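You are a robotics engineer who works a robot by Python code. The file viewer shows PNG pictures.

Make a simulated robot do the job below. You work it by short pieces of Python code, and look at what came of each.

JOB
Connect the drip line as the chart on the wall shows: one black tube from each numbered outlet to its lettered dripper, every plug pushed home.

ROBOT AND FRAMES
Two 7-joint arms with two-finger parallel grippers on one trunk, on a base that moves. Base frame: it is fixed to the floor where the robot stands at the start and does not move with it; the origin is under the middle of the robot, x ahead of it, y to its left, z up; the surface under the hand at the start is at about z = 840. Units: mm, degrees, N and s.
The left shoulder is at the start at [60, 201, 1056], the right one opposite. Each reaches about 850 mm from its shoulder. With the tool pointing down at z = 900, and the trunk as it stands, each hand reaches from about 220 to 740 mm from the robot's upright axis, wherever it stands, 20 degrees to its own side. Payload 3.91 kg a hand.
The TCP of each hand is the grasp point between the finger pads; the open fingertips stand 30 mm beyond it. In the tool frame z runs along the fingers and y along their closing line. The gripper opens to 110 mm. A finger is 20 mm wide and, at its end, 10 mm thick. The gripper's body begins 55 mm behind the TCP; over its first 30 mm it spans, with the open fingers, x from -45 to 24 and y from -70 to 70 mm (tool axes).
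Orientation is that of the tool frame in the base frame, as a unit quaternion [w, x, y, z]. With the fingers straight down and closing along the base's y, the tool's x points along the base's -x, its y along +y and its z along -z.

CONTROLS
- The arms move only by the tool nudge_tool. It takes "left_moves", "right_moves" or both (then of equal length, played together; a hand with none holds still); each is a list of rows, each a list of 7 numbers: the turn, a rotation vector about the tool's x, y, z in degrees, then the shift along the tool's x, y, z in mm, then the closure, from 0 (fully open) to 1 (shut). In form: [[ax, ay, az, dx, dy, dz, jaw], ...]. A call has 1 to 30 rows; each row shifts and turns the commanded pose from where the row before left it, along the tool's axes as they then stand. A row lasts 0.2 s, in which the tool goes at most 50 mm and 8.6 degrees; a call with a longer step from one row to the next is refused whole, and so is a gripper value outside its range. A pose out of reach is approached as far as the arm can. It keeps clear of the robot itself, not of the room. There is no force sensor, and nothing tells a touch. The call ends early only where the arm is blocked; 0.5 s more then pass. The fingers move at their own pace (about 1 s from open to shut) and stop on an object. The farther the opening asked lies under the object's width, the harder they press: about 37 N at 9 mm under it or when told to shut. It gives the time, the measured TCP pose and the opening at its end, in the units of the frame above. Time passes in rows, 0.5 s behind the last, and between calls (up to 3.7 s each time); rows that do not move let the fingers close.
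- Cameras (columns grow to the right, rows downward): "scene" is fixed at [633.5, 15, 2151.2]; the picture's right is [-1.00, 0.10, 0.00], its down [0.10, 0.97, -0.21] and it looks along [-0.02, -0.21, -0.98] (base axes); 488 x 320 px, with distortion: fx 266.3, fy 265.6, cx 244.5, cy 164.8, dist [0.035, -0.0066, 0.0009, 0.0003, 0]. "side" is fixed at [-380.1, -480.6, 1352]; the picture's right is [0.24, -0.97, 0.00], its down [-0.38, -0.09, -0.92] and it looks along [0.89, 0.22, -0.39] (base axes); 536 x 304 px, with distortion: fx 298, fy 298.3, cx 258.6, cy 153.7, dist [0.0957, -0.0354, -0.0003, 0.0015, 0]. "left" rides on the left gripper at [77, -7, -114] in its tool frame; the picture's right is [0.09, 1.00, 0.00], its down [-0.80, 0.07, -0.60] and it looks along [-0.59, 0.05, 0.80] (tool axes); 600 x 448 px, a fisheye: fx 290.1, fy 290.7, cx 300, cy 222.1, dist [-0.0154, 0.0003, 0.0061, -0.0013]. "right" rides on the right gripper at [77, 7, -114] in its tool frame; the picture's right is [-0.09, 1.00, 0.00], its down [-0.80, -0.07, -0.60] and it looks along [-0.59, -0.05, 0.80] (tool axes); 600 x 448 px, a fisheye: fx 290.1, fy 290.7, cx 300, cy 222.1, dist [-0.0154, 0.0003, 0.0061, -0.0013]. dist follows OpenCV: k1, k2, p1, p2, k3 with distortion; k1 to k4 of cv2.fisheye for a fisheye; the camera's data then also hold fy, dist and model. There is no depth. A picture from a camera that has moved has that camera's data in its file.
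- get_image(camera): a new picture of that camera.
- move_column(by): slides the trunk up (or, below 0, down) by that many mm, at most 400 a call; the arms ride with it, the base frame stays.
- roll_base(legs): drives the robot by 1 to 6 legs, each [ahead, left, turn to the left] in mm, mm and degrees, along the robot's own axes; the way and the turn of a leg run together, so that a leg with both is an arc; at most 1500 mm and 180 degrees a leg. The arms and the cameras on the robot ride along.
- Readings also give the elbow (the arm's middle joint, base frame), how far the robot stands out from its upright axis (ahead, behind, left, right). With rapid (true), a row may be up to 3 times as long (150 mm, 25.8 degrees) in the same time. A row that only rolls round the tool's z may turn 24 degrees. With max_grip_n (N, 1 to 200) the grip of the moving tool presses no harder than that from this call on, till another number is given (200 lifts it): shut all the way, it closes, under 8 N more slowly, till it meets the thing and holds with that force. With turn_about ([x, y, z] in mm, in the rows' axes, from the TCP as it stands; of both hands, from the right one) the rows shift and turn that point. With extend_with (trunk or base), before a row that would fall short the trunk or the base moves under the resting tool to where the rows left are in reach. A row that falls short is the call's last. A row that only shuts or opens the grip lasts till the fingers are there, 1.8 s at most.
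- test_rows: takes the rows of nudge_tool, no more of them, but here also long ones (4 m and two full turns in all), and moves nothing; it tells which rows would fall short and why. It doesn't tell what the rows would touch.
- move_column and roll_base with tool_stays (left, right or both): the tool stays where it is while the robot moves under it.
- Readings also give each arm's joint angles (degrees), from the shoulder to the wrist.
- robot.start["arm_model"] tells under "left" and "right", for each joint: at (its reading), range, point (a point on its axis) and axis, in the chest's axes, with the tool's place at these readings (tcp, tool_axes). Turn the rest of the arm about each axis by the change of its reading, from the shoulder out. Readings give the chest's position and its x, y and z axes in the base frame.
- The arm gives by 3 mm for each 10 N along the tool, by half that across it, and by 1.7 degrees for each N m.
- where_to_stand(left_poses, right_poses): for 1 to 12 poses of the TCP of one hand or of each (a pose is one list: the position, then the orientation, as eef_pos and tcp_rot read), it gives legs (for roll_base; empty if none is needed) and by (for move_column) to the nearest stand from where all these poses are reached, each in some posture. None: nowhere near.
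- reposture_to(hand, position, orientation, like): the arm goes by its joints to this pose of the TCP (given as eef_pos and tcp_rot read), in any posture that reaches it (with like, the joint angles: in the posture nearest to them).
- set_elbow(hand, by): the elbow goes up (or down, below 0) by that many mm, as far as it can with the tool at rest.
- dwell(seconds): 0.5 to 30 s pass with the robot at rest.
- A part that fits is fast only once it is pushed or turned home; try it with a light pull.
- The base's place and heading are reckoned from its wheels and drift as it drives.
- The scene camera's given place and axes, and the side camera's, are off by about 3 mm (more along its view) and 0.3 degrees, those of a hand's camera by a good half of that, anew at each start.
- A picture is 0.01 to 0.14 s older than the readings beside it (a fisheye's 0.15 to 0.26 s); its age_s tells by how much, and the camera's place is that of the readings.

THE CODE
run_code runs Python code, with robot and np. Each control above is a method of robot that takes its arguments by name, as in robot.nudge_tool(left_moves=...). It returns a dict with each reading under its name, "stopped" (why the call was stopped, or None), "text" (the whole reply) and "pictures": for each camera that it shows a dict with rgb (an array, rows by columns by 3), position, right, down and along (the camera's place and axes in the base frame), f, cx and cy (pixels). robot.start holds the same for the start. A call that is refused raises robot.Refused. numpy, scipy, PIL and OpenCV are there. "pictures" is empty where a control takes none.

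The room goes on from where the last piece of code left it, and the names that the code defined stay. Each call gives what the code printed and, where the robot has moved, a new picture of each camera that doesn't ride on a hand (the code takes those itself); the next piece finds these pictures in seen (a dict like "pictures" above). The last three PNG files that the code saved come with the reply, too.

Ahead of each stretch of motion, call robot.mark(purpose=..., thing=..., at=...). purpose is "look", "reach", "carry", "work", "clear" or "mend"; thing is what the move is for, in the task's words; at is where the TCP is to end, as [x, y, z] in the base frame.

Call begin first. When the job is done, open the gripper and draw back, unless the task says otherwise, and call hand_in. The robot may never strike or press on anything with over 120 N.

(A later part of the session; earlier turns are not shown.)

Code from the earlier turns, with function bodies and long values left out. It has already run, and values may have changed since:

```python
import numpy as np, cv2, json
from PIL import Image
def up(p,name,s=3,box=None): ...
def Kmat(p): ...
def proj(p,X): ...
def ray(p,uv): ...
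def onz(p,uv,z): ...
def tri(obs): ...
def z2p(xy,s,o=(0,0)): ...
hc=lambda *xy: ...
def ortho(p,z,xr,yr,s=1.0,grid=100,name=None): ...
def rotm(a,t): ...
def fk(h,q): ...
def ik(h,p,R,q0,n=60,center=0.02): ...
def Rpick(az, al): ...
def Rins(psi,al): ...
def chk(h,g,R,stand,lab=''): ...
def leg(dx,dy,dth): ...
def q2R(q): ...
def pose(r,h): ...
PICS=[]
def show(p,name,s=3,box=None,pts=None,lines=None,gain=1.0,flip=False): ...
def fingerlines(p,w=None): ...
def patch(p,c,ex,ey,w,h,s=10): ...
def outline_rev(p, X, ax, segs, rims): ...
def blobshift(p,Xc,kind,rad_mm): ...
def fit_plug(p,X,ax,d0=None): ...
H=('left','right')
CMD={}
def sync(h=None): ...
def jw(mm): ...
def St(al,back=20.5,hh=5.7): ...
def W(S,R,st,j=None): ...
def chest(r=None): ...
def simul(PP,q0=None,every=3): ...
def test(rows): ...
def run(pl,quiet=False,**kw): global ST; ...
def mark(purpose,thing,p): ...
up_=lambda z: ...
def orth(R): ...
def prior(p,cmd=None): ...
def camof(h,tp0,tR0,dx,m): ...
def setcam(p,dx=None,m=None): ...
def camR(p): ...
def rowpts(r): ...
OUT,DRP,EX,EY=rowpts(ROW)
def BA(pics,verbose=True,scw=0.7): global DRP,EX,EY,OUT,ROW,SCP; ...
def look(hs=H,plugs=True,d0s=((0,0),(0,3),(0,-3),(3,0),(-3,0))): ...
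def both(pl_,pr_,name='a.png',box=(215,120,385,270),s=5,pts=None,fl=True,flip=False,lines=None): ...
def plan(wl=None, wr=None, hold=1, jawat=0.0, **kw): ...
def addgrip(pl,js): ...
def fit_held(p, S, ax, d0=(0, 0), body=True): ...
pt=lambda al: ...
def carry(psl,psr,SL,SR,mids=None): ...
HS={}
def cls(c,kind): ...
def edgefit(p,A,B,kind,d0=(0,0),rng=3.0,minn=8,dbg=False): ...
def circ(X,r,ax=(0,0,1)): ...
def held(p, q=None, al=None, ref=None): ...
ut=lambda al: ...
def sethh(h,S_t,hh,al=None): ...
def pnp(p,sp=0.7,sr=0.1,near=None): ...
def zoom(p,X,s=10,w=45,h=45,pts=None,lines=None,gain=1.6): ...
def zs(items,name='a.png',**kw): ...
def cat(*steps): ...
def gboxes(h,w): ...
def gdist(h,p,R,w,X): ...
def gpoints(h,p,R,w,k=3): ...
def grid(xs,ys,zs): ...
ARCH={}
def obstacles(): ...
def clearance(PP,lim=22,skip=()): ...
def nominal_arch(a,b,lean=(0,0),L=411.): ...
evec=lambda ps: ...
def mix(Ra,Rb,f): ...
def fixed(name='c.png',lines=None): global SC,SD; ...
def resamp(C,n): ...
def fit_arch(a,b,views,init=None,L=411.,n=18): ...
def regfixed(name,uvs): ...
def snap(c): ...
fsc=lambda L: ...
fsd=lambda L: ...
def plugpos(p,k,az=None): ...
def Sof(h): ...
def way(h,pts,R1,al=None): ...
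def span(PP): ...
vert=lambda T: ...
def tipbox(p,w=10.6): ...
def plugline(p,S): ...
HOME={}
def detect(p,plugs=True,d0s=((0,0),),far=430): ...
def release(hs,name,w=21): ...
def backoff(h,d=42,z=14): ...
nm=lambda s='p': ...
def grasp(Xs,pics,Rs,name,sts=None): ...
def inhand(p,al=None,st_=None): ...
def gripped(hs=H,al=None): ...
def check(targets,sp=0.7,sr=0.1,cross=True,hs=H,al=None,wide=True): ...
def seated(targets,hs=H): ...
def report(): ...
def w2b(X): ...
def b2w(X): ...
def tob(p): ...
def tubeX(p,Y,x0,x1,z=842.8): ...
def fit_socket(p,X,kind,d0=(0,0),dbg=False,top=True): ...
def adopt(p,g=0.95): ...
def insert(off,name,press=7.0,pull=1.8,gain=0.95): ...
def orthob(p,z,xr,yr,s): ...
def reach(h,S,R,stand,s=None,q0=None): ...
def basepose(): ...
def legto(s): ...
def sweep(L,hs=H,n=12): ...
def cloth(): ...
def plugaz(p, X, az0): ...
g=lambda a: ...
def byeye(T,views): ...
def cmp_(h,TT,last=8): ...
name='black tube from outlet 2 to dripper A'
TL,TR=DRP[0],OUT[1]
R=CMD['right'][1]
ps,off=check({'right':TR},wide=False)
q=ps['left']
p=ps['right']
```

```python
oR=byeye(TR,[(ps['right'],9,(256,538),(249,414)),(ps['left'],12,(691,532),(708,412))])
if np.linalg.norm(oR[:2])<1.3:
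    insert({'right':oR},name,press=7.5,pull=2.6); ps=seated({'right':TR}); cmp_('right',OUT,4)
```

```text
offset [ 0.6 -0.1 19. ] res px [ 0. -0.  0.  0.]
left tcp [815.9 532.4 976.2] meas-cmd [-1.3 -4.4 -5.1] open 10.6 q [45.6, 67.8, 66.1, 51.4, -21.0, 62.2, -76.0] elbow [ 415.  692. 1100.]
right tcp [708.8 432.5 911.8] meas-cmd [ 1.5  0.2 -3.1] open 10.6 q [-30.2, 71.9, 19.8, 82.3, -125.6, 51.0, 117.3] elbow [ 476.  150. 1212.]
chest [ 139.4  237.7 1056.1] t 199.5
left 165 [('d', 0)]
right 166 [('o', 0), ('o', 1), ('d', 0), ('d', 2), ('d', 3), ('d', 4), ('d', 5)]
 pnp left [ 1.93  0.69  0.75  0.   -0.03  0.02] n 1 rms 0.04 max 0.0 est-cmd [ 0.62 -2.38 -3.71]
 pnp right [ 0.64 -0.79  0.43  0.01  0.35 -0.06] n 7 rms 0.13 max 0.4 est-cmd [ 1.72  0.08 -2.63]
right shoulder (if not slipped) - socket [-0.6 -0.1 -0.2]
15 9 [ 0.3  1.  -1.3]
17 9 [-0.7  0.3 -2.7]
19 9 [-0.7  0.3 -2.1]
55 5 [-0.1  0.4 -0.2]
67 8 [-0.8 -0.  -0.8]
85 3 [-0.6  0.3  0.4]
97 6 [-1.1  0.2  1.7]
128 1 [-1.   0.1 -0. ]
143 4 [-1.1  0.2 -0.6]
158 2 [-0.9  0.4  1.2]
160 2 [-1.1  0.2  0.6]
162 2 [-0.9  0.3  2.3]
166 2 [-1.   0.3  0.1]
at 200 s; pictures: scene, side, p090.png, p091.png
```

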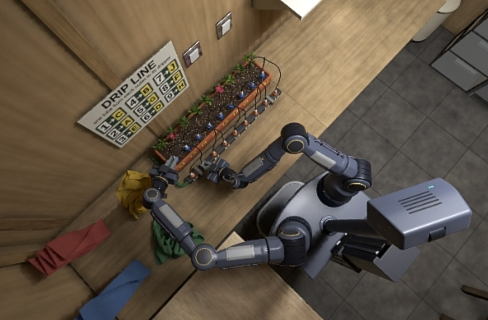

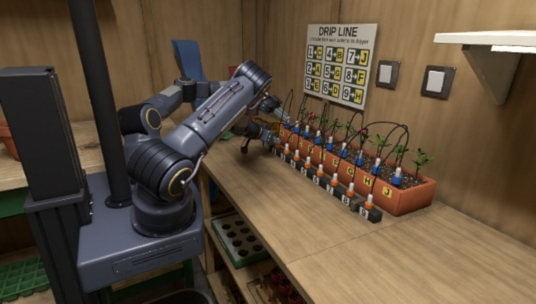

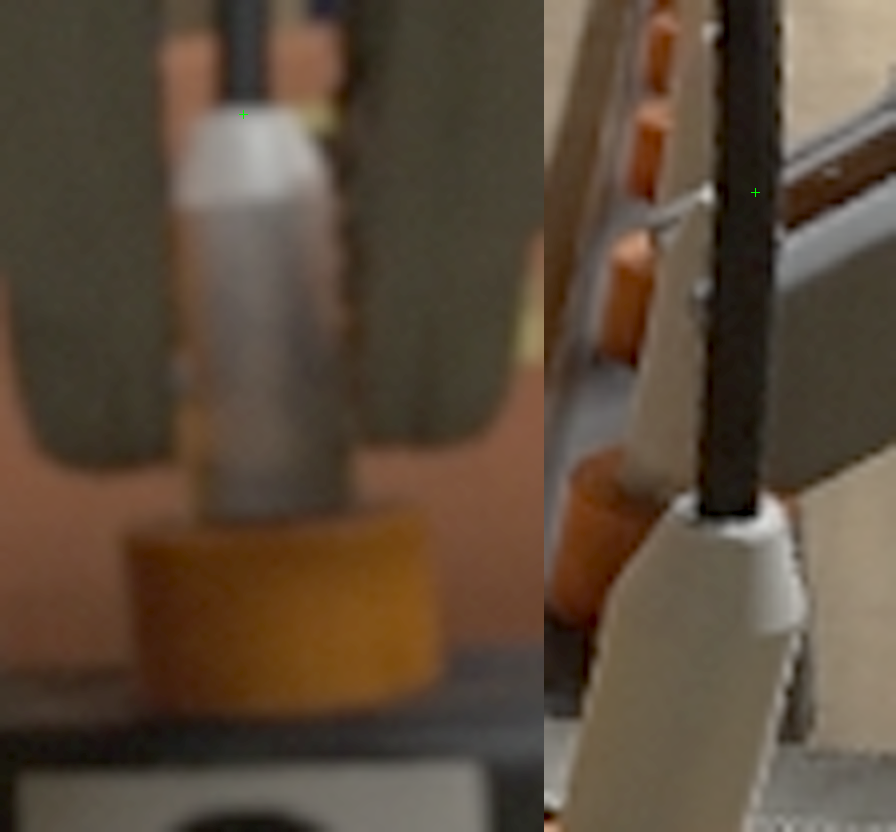

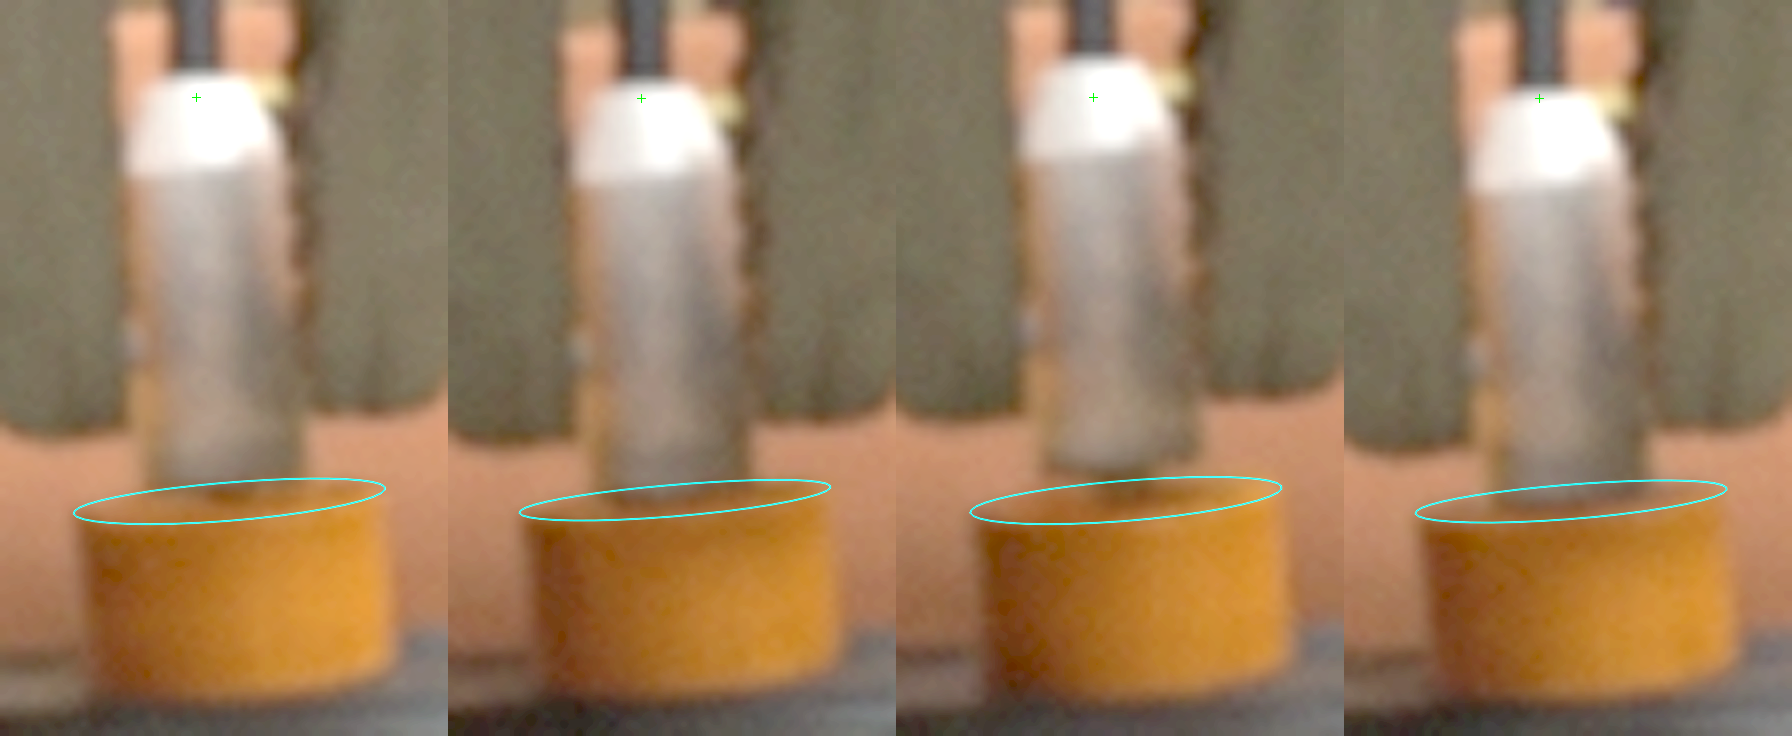

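```python
from scipy.ndimage import map_coordinates, gaussian_filter1d
def prof(p,T,r,zs,lat=np.linspace(-1.2,1.2,5)):
    e=p['position']-T; e[2]=0; e/=np.linalg.norm(e); s=np.cross([0,0,1],e)
    out=0
    for l in lat:
        u=proj(p,np.array([T+np.sqrt(r*r-l*l)*e+l*s+up_(z) for z in zs]))
        out=out+np.stack([map_coordinates(p['rgb'][...,c].astype(float),[u[:,1],u[:,0]],order=1) for c in range(3)],1)
    return out/len(lat)
def edge(p,T,r,z0,z1,f,lat=np.linspace(-1.2,1.2,5)):
    zs=np.arange(z0,z1,0.05); v=f(prof(p,T,r,zs,lat)); d=np.abs(gaussian_filter1d(v,8,order=1)); i=int(np.argmax(d)); return zs[i]
lum=lambda a:a.sum(1)
tests=[(14,'D',7),(16,'D',7),(18,'D',7),(37,'D',8),(48,'D',6),(66,'D',5),(78,'D',4),(96,'D',3),(120,'D',2),(142,'D',1),(157,'D',0),(165,'D',0),
       (15,'O',8),(17,'O',8),(19,'O',8),(36,'O',6),(55,'O',4),(67,'O',7),(85,'O',2),(97,'O',5),(128,'O',0),(143,'O',3),(158,'O',1),(160,'O',1),(162,'O',1),(166,'O',1)]
for i,k,j in tests:
    p=PICS[i]; T=(DRP if k=='D' else OUT)[j]
    top=edge(p,T,3.4,26,33,lum)
    if k=='D': bot=edge(p,T,11,-26,-18,lambda a:a[:,2]-a[:,0],np.r_[-8:-4.9:1,5:8.1:1])
    else: bot=edge(p,T,11,-15,-8,lambda a:a[:,0]-a[:,2],np.linspace(-5,5,9))
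    print(i,p['cam'],k,'ABCDEFGHJ'[j] if k=='D' else j+1,'top %.2f  socket bottom %.2f  diff %.2f'%(top,bot,top-bot))
```

```text
14 left D H top 30.10  socket bottom -20.60  diff 50.70
16 left D H top 28.25  socket bottom -20.50  diff 48.75
18 left D H top 28.40  socket bottom -20.00  diff 48.40
37 right D J top 27.95  socket bottom -20.55  diff 48.50
48 left D G top 28.00  socket bottom -20.40  diff 48.40
66 left D F top 28.40  socket bottom -20.05  diff 48.45
78 left D E top 28.40  socket bottom -20.50  diff 48.90
96 left D D top 28.90  socket bottom -19.70  diff 48.60
120 left D C top 28.55  socket bottom -20.70  diff 49.25
142 left D B top 28.90  socket bottom -19.90  diff 48.80
157 left D A top 29.15  socket bottom -20.25  diff 49.40
165 left D A top 28.95  socket bottom -20.05  diff 49.00
15 right O 9 top 29.45  socket bottom -12.30  diff 41.75
17 right O 9 top 28.20  socket bottom -12.45  diff 40.65
19 right O 9 top 28.80  socket bottom -11.85  diff 40.65
36 left O 7 top 28.55  socket bottom -11.80  diff 40.35
55 right O 5 top 28.40  socket bottom -12.15  diff 40.55
67 right O 8 top 28.55  socket bottom -12.10  diff 40.65
85 right O 3 top 28.45  socket bottom -12.10  diff 40.55
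97 right O 6 top 28.35  socket bottom -12.05  diff 40.40
128 right O 1 top 28.70  socket bottom -12.05  diff 40.75
143 right O 4 top 28.40  socket bottom -12.05  diff 40.45
158 right O 2 top 29.75  socket bottom -12.00  diff 41.75
160 right O 2 top 29.15  socket bottom -11.95  diff 41.10
162 right O 2 top 30.85  socket bottom -12.00  diff 42.85
166 right O 2 top 28.65  socket bottom -12.05  diff 40.70
at 200 s; pictures: none, as the robot has not moved
```

```python
def rect(p,T,z0=-28,z1=36,w=14,s=12):
    e=p['position']-T; e[2]=0; e/=np.linalg.norm(e); sv=np.cross([0,0,1],e)
    zs=np.arange(z1,z0,-1/s); ls=np.arange(-w,w,1/s); L,Z=np.meshgrid(ls,zs)
    X=T+L[...,None]*sv+Z[...,None]*np.array([0,0,1.]); u=proj(p,X.reshape(-1,3))
    return np.stack([map_coordinates(p['rgb'][...,c].astype(float),[u[:,1],u[:,0]],order=3).reshape(L.shape) for c in range(3)],-1)
ids=[(18,7),(48,6),(66,5),(78,4),(96,3),(120,2),(122,2),(142,1),(144,1),(157,0),(165,0),(14,7)]
ims=[]
for i,j in ids:
    a=g(np.clip(rect(PICS[i],DRP[j]),0,255)).copy()
    for z in (28.5,0,-22): a[int((36-z)*12),::4]=(0,255,0)
    cv2.putText(a,'%d %s'%(i,'ABCDEFGHJ'[j]),(5,25),0,0.8,(255,255,0),2); ims.append(a)
Image.fromarray(np.vstack([np.hstack(ims[:6]),np.hstack(ims[6:])])).resize((1980,1508)).save(nm())
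```

```text
at 200 s; pictures: p092.png
```

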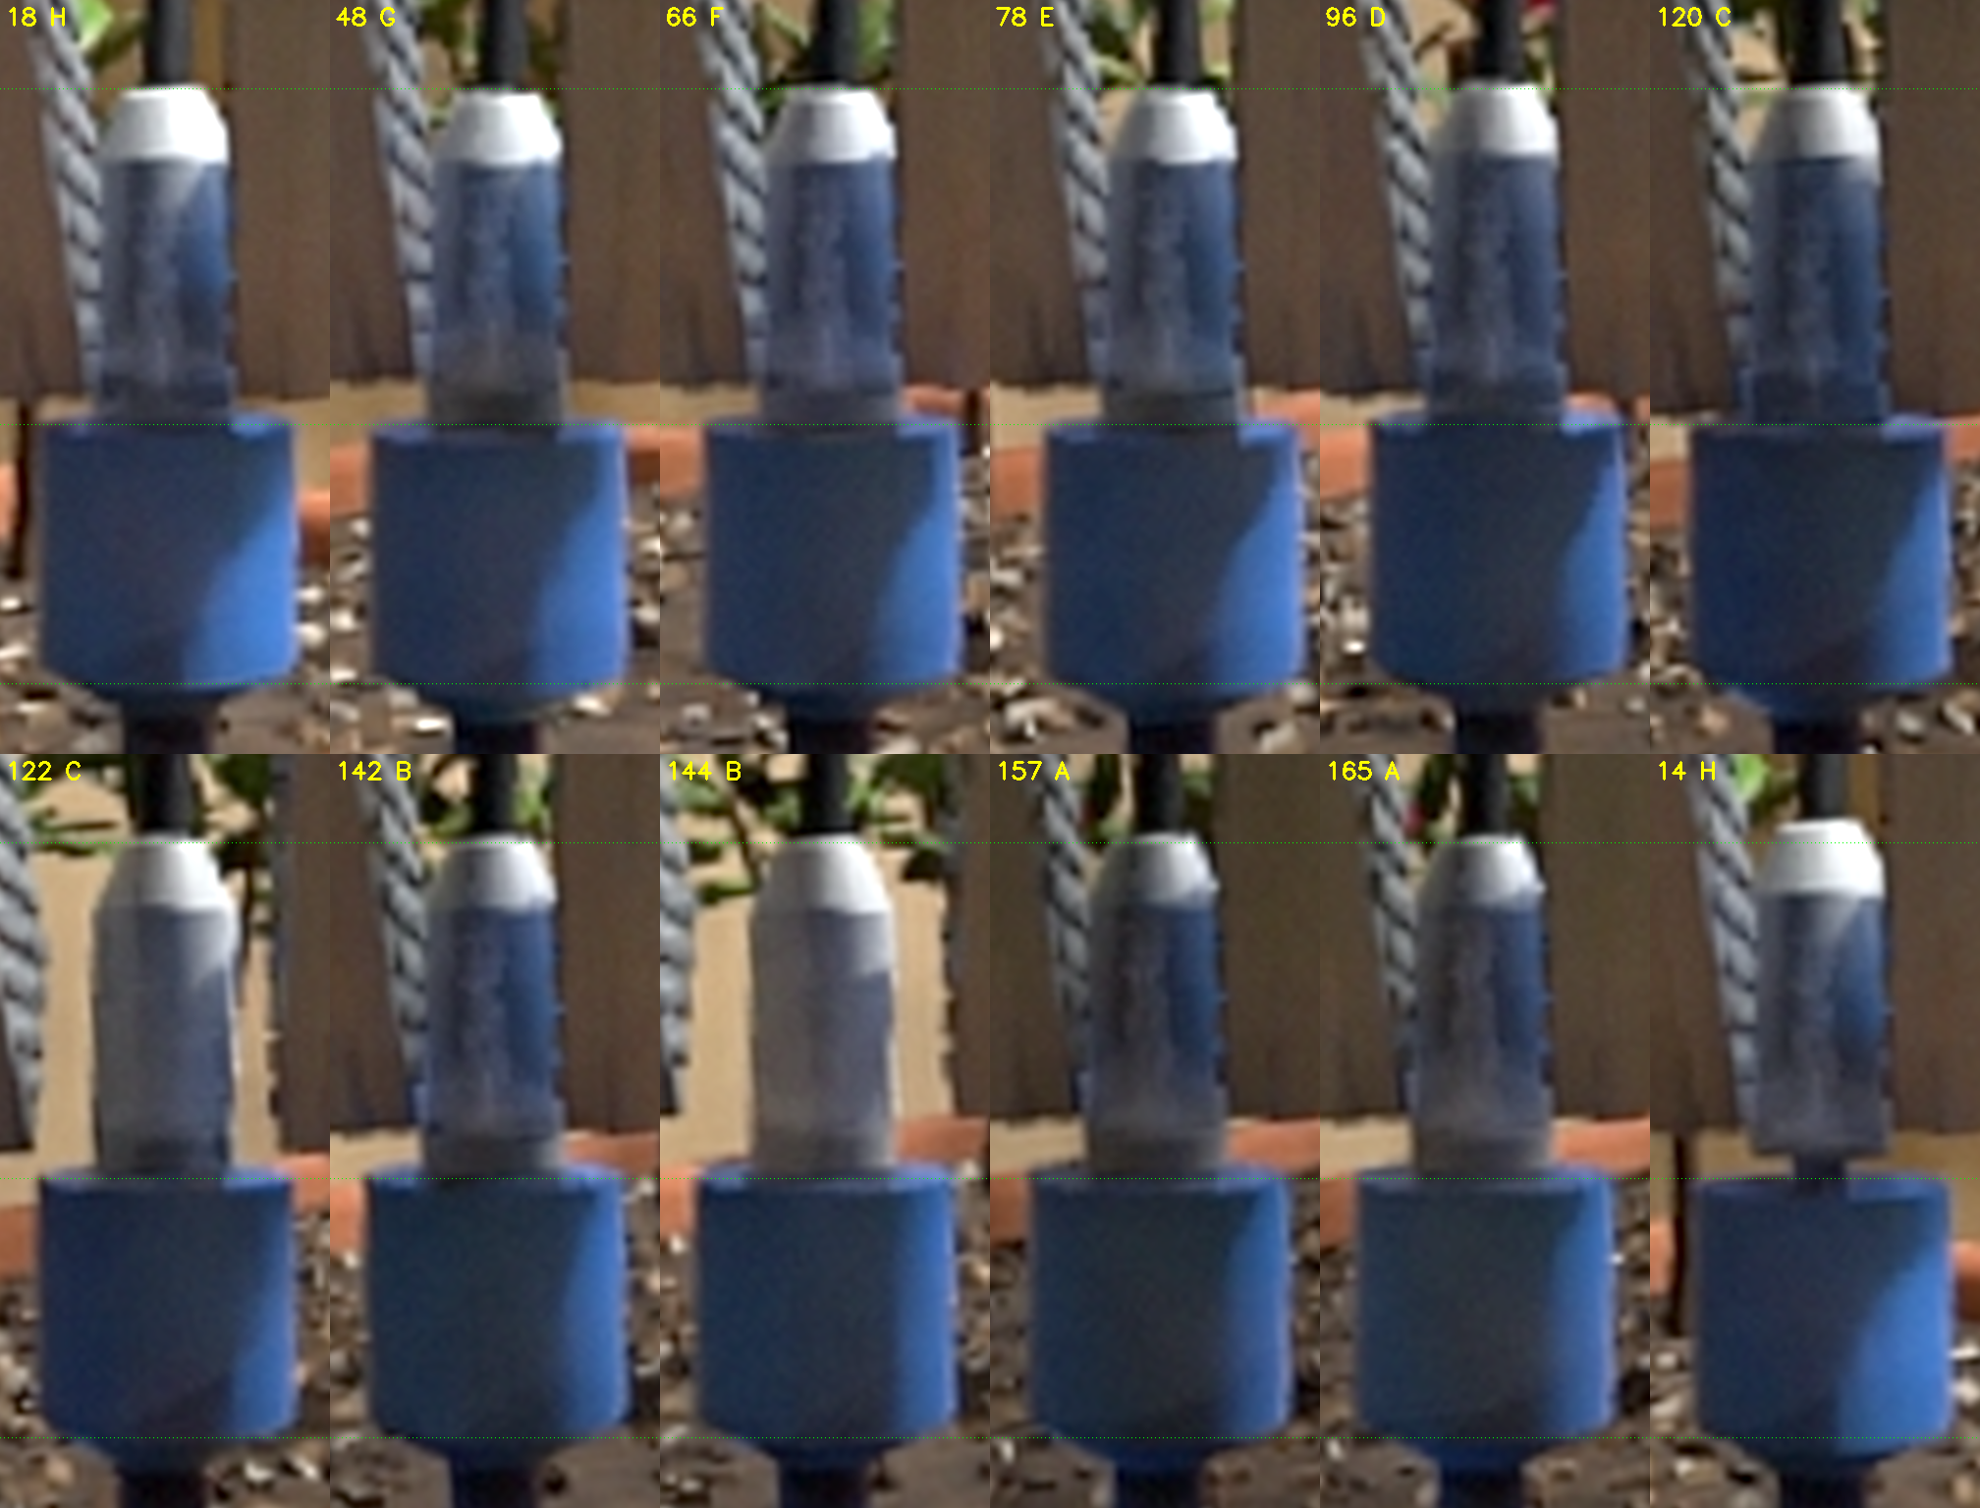

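```python
def depth(p,T,s=12):
    a=rect(p,T); zs=np.arange(36,-28,-1/s); ls=np.arange(-14,14,1/s)
    br=a[...,2]-a[...,0]; L=a.sum(2)
    row=br[(zs<-5)&(zs>-12)].mean(0); m=row>0.5*(row.max()*0.3+row.min()*0.7+np.median(row)*0)+0; 
    idx=np.where(row>5)[0]; c=ls[idx].min()/2+ls[idx].max()/2
    def half(v,z0,z1,d=1.0):
        k=(zs<=z1)&(zs>=z0); vv=v[k]; zz=zs[k]; dv=np.abs(gaussian_filter1d(vv,3,order=1)); i=int(np.argmax(dv)); w=np.abs(zz-zz[i])<d; return (dv[w]*zz[w]).sum()/dv[w].sum()
    top=half(L[:,np.abs(ls-c)<1.3].mean(1),26.5,33)
    cone=half(L[:,np.abs(ls-c+0.5)<2].mean(1),20.5,26)
    rim=[half(br[:,np.abs(ls-c-sg*8.7)<1.2].mean(1),-2.5,3.5) for sg in(-1,1)]
    bot=[half(br[:,np.abs(ls-c-sg*7.5)<1.5].mean(1),-27,-19) for sg in(-1,1)]
    return top,cone,rim,bot
for i,j in [(14,7),(16,7),(18,7),(37,8),(48,6),(66,5),(78,4),(96,3),(120,2),(122,2),(142,1),(144,1),(157,0),(159,0),(161,0),(163,0),(165,0)]:
    t,c,r,b=depth(PICS[i],DRP[j]); ref=(np.mean(r)+np.mean(b))/2
    print(i,'ABCDEFGHJ'[j],'top %.2f cone %.2f rim %.2f %.2f bot %.2f %.2f | top-rim %.2f top-bot %.2f  mean %.2f'%(t,c,*r,*b,t-np.mean(r),t-np.mean(b),(t+c)/2-ref))
```

```text
14 H top 30.40 cone 24.40 rim 0.16 0.18 bot -22.59 -22.48 | top-rim 30.23 top-bot 52.93  mean 38.58
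16 H top 28.51 cone 22.48 rim 0.07 0.32 bot -22.58 -22.25 | top-rim 28.31 top-bot 50.93  mean 36.61
18 H top 28.65 cone 22.68 rim 0.49 0.72 bot -22.13 -21.99 | top-rim 28.05 top-bot 50.71  mean 36.39
37 J top 28.13 cone 21.91 rim 0.73 -1.33 bot -21.73 -23.67 | top-rim 28.43 top-bot 50.82  mean 36.52
48 G top 28.09 cone 22.03 rim 0.37 0.29 bot -22.76 -22.25 | top-rim 27.77 top-bot 50.60  mean 36.15
66 F top 28.43 cone 22.31 rim 0.66 0.76 bot -22.34 -21.85 | top-rim 27.72 top-bot 50.52  mean 36.06
78 E top 28.31 cone 22.21 rim 0.41 0.35 bot -22.74 -22.49 | top-rim 27.93 top-bot 50.92  mean 36.38
96 D top 28.84 cone 22.97 rim 0.92 0.99 bot -22.13 -21.51 | top-rim 27.88 top-bot 50.66  mean 36.33
120 C top 28.80 cone 22.86 rim -0.12 0.62 bot -23.45 -22.09 | top-rim 28.55 top-bot 51.57  mean 37.09
122 C top 29.01 cone 23.05 rim 0.84 0.67 bot -22.89 -21.82 | top-rim 28.25 top-bot 51.37  mean 36.83
142 B top 29.05 cone 22.99 rim 1.11 1.08 bot -22.43 -21.73 | top-rim 27.96 top-bot 51.13  mean 36.52
144 B top 29.07 cone 22.99 rim 1.26 1.18 bot -23.02 -21.82 | top-rim 27.85 top-bot 51.49  mean 36.63
157 A top 29.27 cone 23.39 rim 1.26 0.94 bot -23.06 -22.00 | top-rim 28.17 top-bot 51.80  mean 37.05
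159 A top 28.95 cone 23.12 rim 1.11 0.91 bot -22.91 -21.90 | top-rim 27.94 top-bot 51.36  mean 36.73
161 A top 29.05 cone 23.15 rim 1.08 0.93 bot -23.00 -21.83 | top-rim 28.04 top-bot 51.46  mean 36.80
163 A top 29.00 cone 23.10 rim 1.08 0.93 bot -23.03 -21.77 | top-rim 27.99 top-bot 51.40  mean 36.75
165 A top 29.10 cone 23.27 rim 1.09 1.00 bot -22.82 -21.90 | top-rim 28.05 top-bot 51.45  mean 36.84
at 200 s; pictures: none, as the robot has not moved
```

```python
def cands(j,after,maxd=290):
    out=[]
    for p in PICS[after:]:
        if p['cam'] in H and 'dx' in p:
            T=DRP[j]; d=np.linalg.norm(T-p['position'])
            if d<maxd and (T-p['position'])@p['along']>0.45*d:
                u=proj(p,T+up_(30))[0]
                if 20<u[0]<580 and 15<u[1]<262: out.append(p)
    return out
ims=[]
for p in cands(2,122):
    print(p['id'],p['cam'],np.round(DRP[2]-p['position']))
sel=[123,124,128,129,138,139,142,143,144,145,153,154,157,158,164,166]
for i in sel:
    a=g(np.clip(rect(PICS[i],DRP[2],s=8,w=15),0,255)).copy()
    for z in (28.5,0): a[int((36-z)*8),::4]=(0,255,0)
    cv2.putText(a,'%d'%i,(5,25),0,0.8,(255,255,0),2); ims.append(a)
Image.fromarray(np.vstack([np.hstack(ims[:8]),np.hstack(ims[8:])])).save(nm())
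```

```text
122 left [  86. -136.  -17.]
138 left [  79. -215.  -35.]
139 right [254. 108.  31.]
142 left [  79. -217.  -20.]
144 left [  79. -217.  -21.]
164 right [257. -41.  28.]
at 200 s; pictures: p093.png
```

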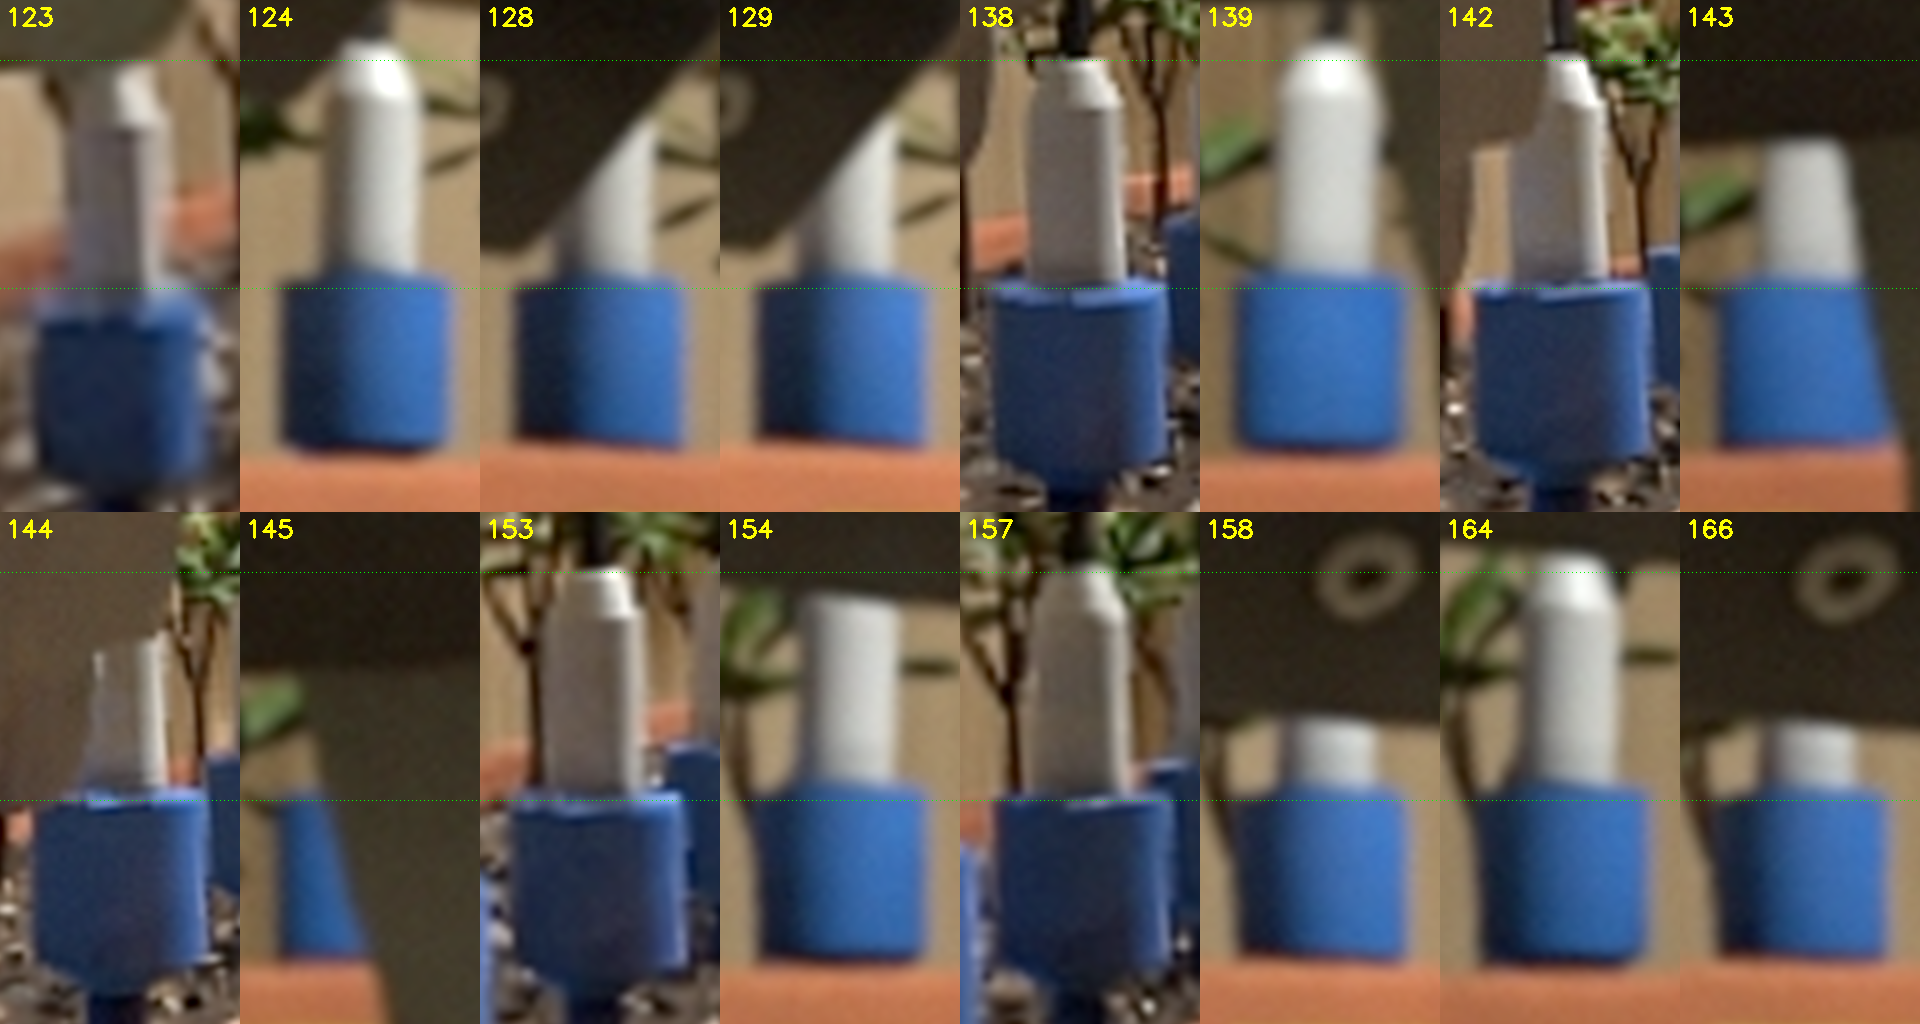

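```python
def row_(lst):
    ims=[]
    for i,j in lst:
        p=PICS[i]; t,c,r,b=depth(p,DRP[j])
        print(i,'ABCDEFGHJ'[j],np.round(DRP[j]-p['position']),'top %.2f rim %.2f %.2f  top-rim %.2f cone-rim %.2f'%(t,*r,t-np.mean(r),c-np.mean(r)))
        a=g(np.clip(rect(p,DRP[j],z0=-6,s=9,w=14),0,255)).copy()
        for z in (28.5,0): a[int((36-z)*9),::4]=(0,255,0)
        cv2.putText(a,'%d %s'%(i,'ABCDEFGHJ'[j]),(5,25),0,0.8,(255,255,0),2); ims.append(a)
    while len(ims)<7: ims.append(np.zeros_like(ims[0]))
    print(); return np.hstack(ims)
Image.fromarray(np.vstack([row_([(44,7),(62,6),(74,5),(92,4),(116,3),(138,2),(153,1)]),
 row_([(48,7),(66,6),(78,5),(96,4),(120,3),(142,2),(165,1)]),
 row_([(62,7),(74,6),(92,5),(116,4),(138,3),(153,2),(165,2)]),
 row_([(63,6),(93,4),(139,2),(139,4),(164,2),(164,3),(124,2)])])).save(nm())
```

```text
44 H [  85. -212.  -35.] top 28.43 rim 0.85 0.59  top-rim 27.71 cone-rim 20.94
62 G [  74. -215.  -35.] top 28.85 rim 1.34 1.09  top-rim 27.63 cone-rim 20.83
74 F [  86. -212.  -35.] top 27.84 rim 1.50 0.52  top-rim 26.83 cone-rim 20.65
92 E [  71. -223.  -31.] top 28.28 rim 0.86 0.44  top-rim 27.63 cone-rim 21.48
116 D [  86. -211.  -32.] top 29.04 rim 0.68 0.82  top-rim 28.29 cone-rim 22.04
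138 C [  79. -215.  -35.] top 28.66 rim 1.44 0.93  top-rim 27.48 cone-rim 21.46
153 B [  86. -209.  -34.] top 28.40 rim 1.25 1.10  top-rim 27.22 cone-rim 21.36

48 H [  86. -211.  -19.] top 27.50 rim -0.16 -0.08  top-rim 27.62 cone-rim 22.12
66 G [  75. -218.  -19.] top 28.43 rim 0.00 0.40  top-rim 28.23 cone-rim 22.05
78 F [  88. -210.  -19.] top 28.07 rim -0.83 -0.00  top-rim 28.49 cone-rim 21.96
96 E [  73. -217.  -18.] top 28.58 rim 0.50 0.84  top-rim 27.91 cone-rim 21.74
120 D [  87. -211.  -17.] top 28.59 rim 0.42 -0.26  top-rim 28.51 cone-rim 22.87
142 C [  79. -217.  -20.] top 28.79 rim 1.01 0.90  top-rim 27.83 cone-rim 22.21
165 B [  85. -211.  -22.] top 28.37 rim 0.75 0.58  top-rim 27.71 cone-rim 21.61

62 H [  75. -290.  -35.] top 28.92 rim 1.08 1.16  top-rim 27.79 cone-rim 21.21
74 G [  87. -286.  -35.] top 28.00 rim 0.17 0.75  top-rim 27.53 cone-rim 21.14
92 F [  72. -297.  -31.] top 28.12 rim -0.19 0.33  top-rim 28.04 cone-rim 21.55
116 E [  87. -286.  -32.] top 28.09 rim 0.58 0.67  top-rim 27.47 cone-rim 21.25
138 D [  79. -289.  -35.] top 28.64 rim 2.53 1.01  top-rim 26.87 cone-rim 20.68
153 C [  86. -283.  -34.] top 29.03 rim 1.18 1.10  top-rim 27.89 cone-rim 21.66
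165 C [  85. -285.  -22.] top 28.38 rim -0.32 1.18  top-rim 27.95 cone-rim 21.76

Traceback (most recent call last):
  File "code113", line 14, in <module>
    row_([(63,6),(93,4),(139,2),(139,4),(164,2),(164,3),(124,2)])])).save(nm())
    ~~~~^^^^^^^^^^^^^^^^^^^^^^^^^^^^^^^^^^^^^^^^^^^^^^^^^^^^^^^^^
  File "code113", line 4, in row_
    p=PICS[i]; t,c,r,b=depth(p,DRP[j])
                       ~~~~~^^^^^^^^^^
  File "code111", line 5, in depth
    idx=np.where(row>5)[0]; c=ls[idx].min()/2+ls[idx].max()/2
                              ~~~~~~~~~~~^^
ValueError: zero-size array to reduction operation minimum which has no identity
at 200 s; pictures: none, as the robot has not moved
```

```python
mark('work',name,HOME['left']+up_(3.4))
run(plan([(HOME['left']+up_(3.4),CMD['left'][1],None)],None,speed=0.12,hold=1))
ps=seated({'left':TL})
t,c,r,b=depth(ps['left'],DRP[0]); print('top-rim %.2f (before 28.0)'%(t-np.mean(r)),'top-bot %.2f (before 51.4)'%(t-np.mean(b)))
```

```text
left tcp [816.  533.3 976.8] meas-cmd [-1.2 -3.5 -6.1] open 10.6 q [45.6, 67.6, 66.0, 51.5, -21.1, 62.2, -75.8] elbow [ 414.  693. 1103.]
right tcp [710.  431.8 912.6] meas-cmd [ 2.7 -0.5 -2.3] open 10.6 q [-30.2, 71.8, 19.8, 82.3, -125.3, 51.0, 117.1] elbow [ 475.  151. 1209.]
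chest [ 139.8  237.8 1056.3] t 200.2
left 167 [('d', 0)]
right 168 [('o', 0), ('o', 1), ('o', 2), ('o', 3), ('d', 0), ('d', 3), ('d', 4), ('d', 5)]
 pnp left [ 1.74  0.73  0.28  0.01 -0.03  0.02] n 1 rms 0.03 max 0.0 est-cmd [ 0.49 -2.07 -5.2 ]
 pnp right [ 0.03  0.55  0.64 -0.04  0.67  0.  ] n 8 rms 0.16 max 0.4 est-cmd [ 2.03  0.14 -2.08]
left shoulder (if not slipped) - socket [0.3 0.2 0.5]
top-rim 28.10 (before 28.0) top-bot 51.66 (before 51.4)
at 200 s; pictures: scene, side, p094.png
```

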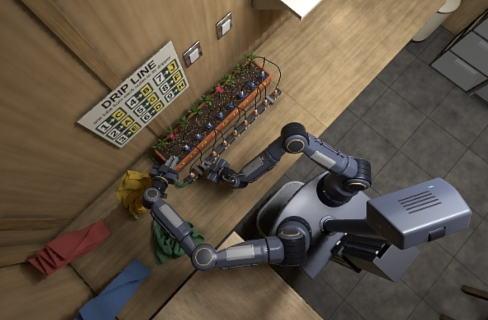

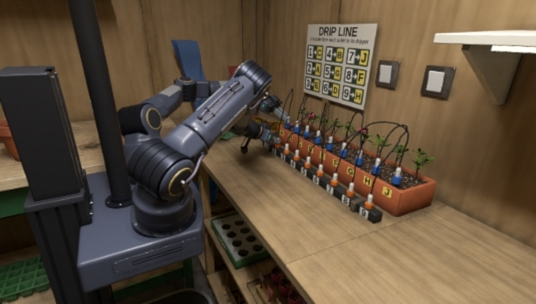

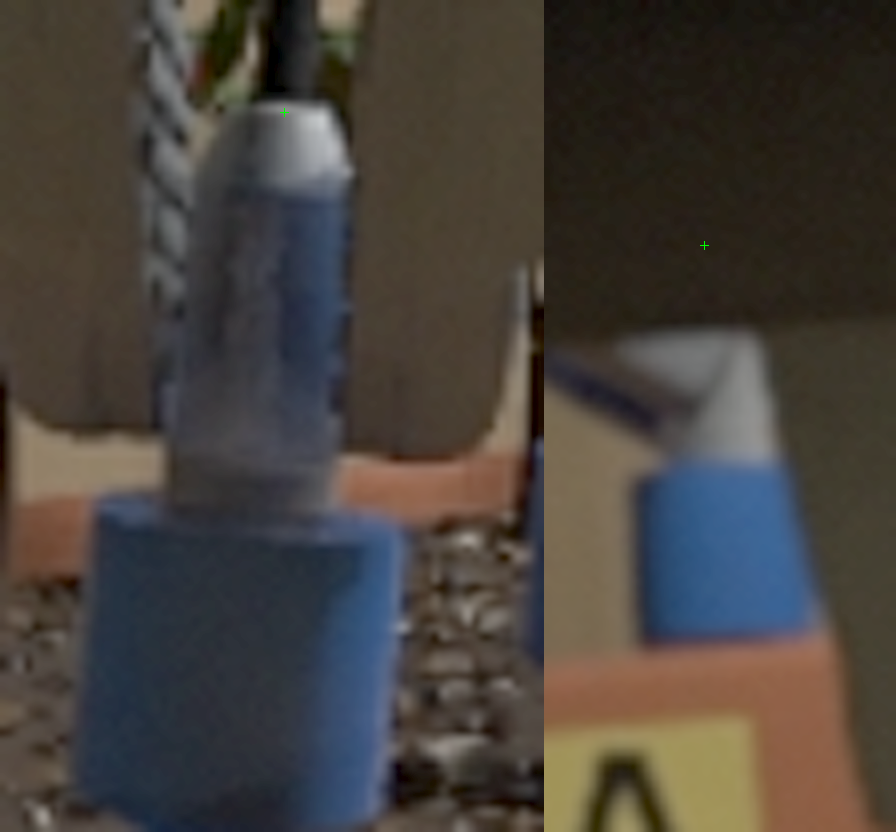

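```python
release(H,name,21)
for p in look(): pnp(p,1.0,0.2); adopt(p)
ARCH['2A']=ARCH['9H']+(OUT[1]-OUT[8])
R0l,R0r=CMD['left'][1],CMD['right'][1]
bl,br=backoff('left',50,18),backoff('right',50,15)
wl=[bl,(np.array([700,665,1075.]),R0l,jw(70))]
wr=[br,(np.array([560,385,1000.]),R0r,jw(70))]
pl=plan(wl,wr,speed=0.8,hold=2,jawat=0.3); clearance(pl[1],lim=30); simul(pl[1]); tt=test(pl[0]); print(tt); print([round(r[6],2) for r in pl[0]['left']])
```

```text
left 169 []
right 170 [('o', 0), ('o', 1), ('d', 1), ('d', 2), ('d', 3), ('d', 5)]
 pnp left [0. 0. 0. 0. 0. 0.] n 0 rms 0.00 max 0.0 est-cmd [-1.65 -2.15 -2.28]
 pnp right [ 0.83  0.33  0.55  0.14  0.38 -0.02] n 6 rms 0.19 max 0.5 est-cmd [2.2  0.48 0.87]
  near: left sockets row 0 / 9 16 tip [826. 524. 948.] 
  near: left arch2A row 0 / 9 13 tip [829. 513. 976.] [13, 41, 69, 100, 130, 160, 175, 175, 175]
  near: right manifold row 0 / 9 22 tip [720. 415. 872.] 
  near: right sockets row 0 / 9 14 tip [725. 431. 884.] 
  near: right arch2A row 0 / 9 13 tip [734. 438. 912.] [13, 39, 64, 93, 114, 137, 148, 148, 148]
  hand-hand min 93 at row 0
left 2 [ 53.  61.  66.  54. -15.  68. -79.] e0 wrist [ 684.  750. 1115.]
left 5 [ 63.  53.  68.  56.  -9.  76. -81.] e0 wrist [ 621.  810. 1169.]
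left 8 [ 64.  51.  66.  56.  -6.  78. -82.] e0 wrist [ 612.  819. 1177.]
right 2 [ -33.   63.   21.   98. -124.   57.  124.] e0 wrist [ 468.  370. 1047.]
right 5 [ -37.   52.   24.  111. -116.   62.  126.] e0 wrist [ 399.  346. 1096.]
right 8 [ -39.   50.   24.  112. -115.   62.  127.] e0 wrist [ 388.  342. 1103.]
every row is in reach
[0.81, 0.81, 0.81, 0.36, 0.36, 0.36, 0.36, 0.36, 0.36]
at 202 s; pictures: scene, side
```

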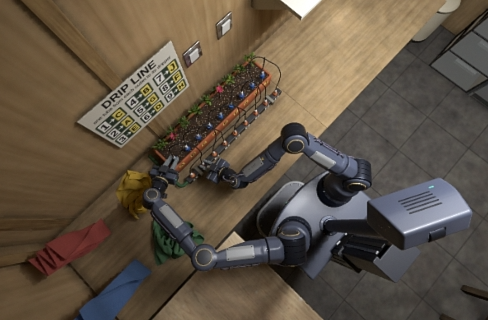

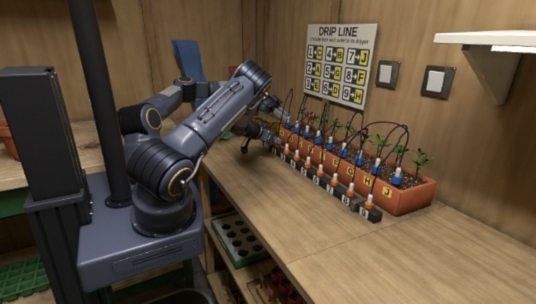

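```python
wr=[br,(np.array([580,390,995.]),R0r,jw(70))]
pl=plan(wl,wr,speed=0.8,hold=2,jawat=0.3); tt=test(pl[0]); print(tt)
if 'every row is in reach' in tt:
    mark('clear','drip line',pl[1]['right'][-1][0]); run(pl)
    La,Ra=look()
    Image.fromarray(np.hstack([show(p,None,1.6,None,None,None,1.3,True) for p in (La,Ra)])).save(nm())
    fixed(nm())
    p0=robot.start['pictures']; sc=snap('scene'); sd=snap('side')
    up2=lambda a:cv2.resize(np.array(a),None,fx=1.9,fy=1.9,interpolation=cv2.INTER_CUBIC)
    r1=np.hstack([up2(p0['scene']['rgb']),up2(sc['rgb'])]); r2=np.hstack([up2(p0['side']['rgb']),up2(sd['rgb'])])
    r2=cv2.resize(r2,(r1.shape[1],int(r2.shape[0]*r1.shape[1]/r2.shape[1])))
    Image.fromarray(np.vstack([r1,r2])).save(nm())
```

```text
every row is in reach
left tcp [ 699.8  665.5 1074.1] meas-cmd [-0.2  0.5 -0.9] open 69.9 q [65.8, 53.9, 74.8, 55.9, -13.6, 78.5, -78.2] elbow [ 306.  739. 1153.]
right tcp [579.  387.6 992.5] meas-cmd [-1.  -2.4 -2.5] open 69.9 q [-33.9, 52.6, 27.6, 110.0, -117.8, 64.1, 123.6] elbow [ 418.  106. 1299.]
chest [ 137.8  238.1 1053.4] t 203.6
left 171 [('o', 0)]
right 172 [('o', 0), ('o', 1), ('o', 2), ('o', 3), ('o', 6), ('d', 0), ('d', 1), ('d', 2), ('d', 3), ('d', 4)]
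at 204 s; pictures: scene, side, p095.png, p096.png, p097.png
```

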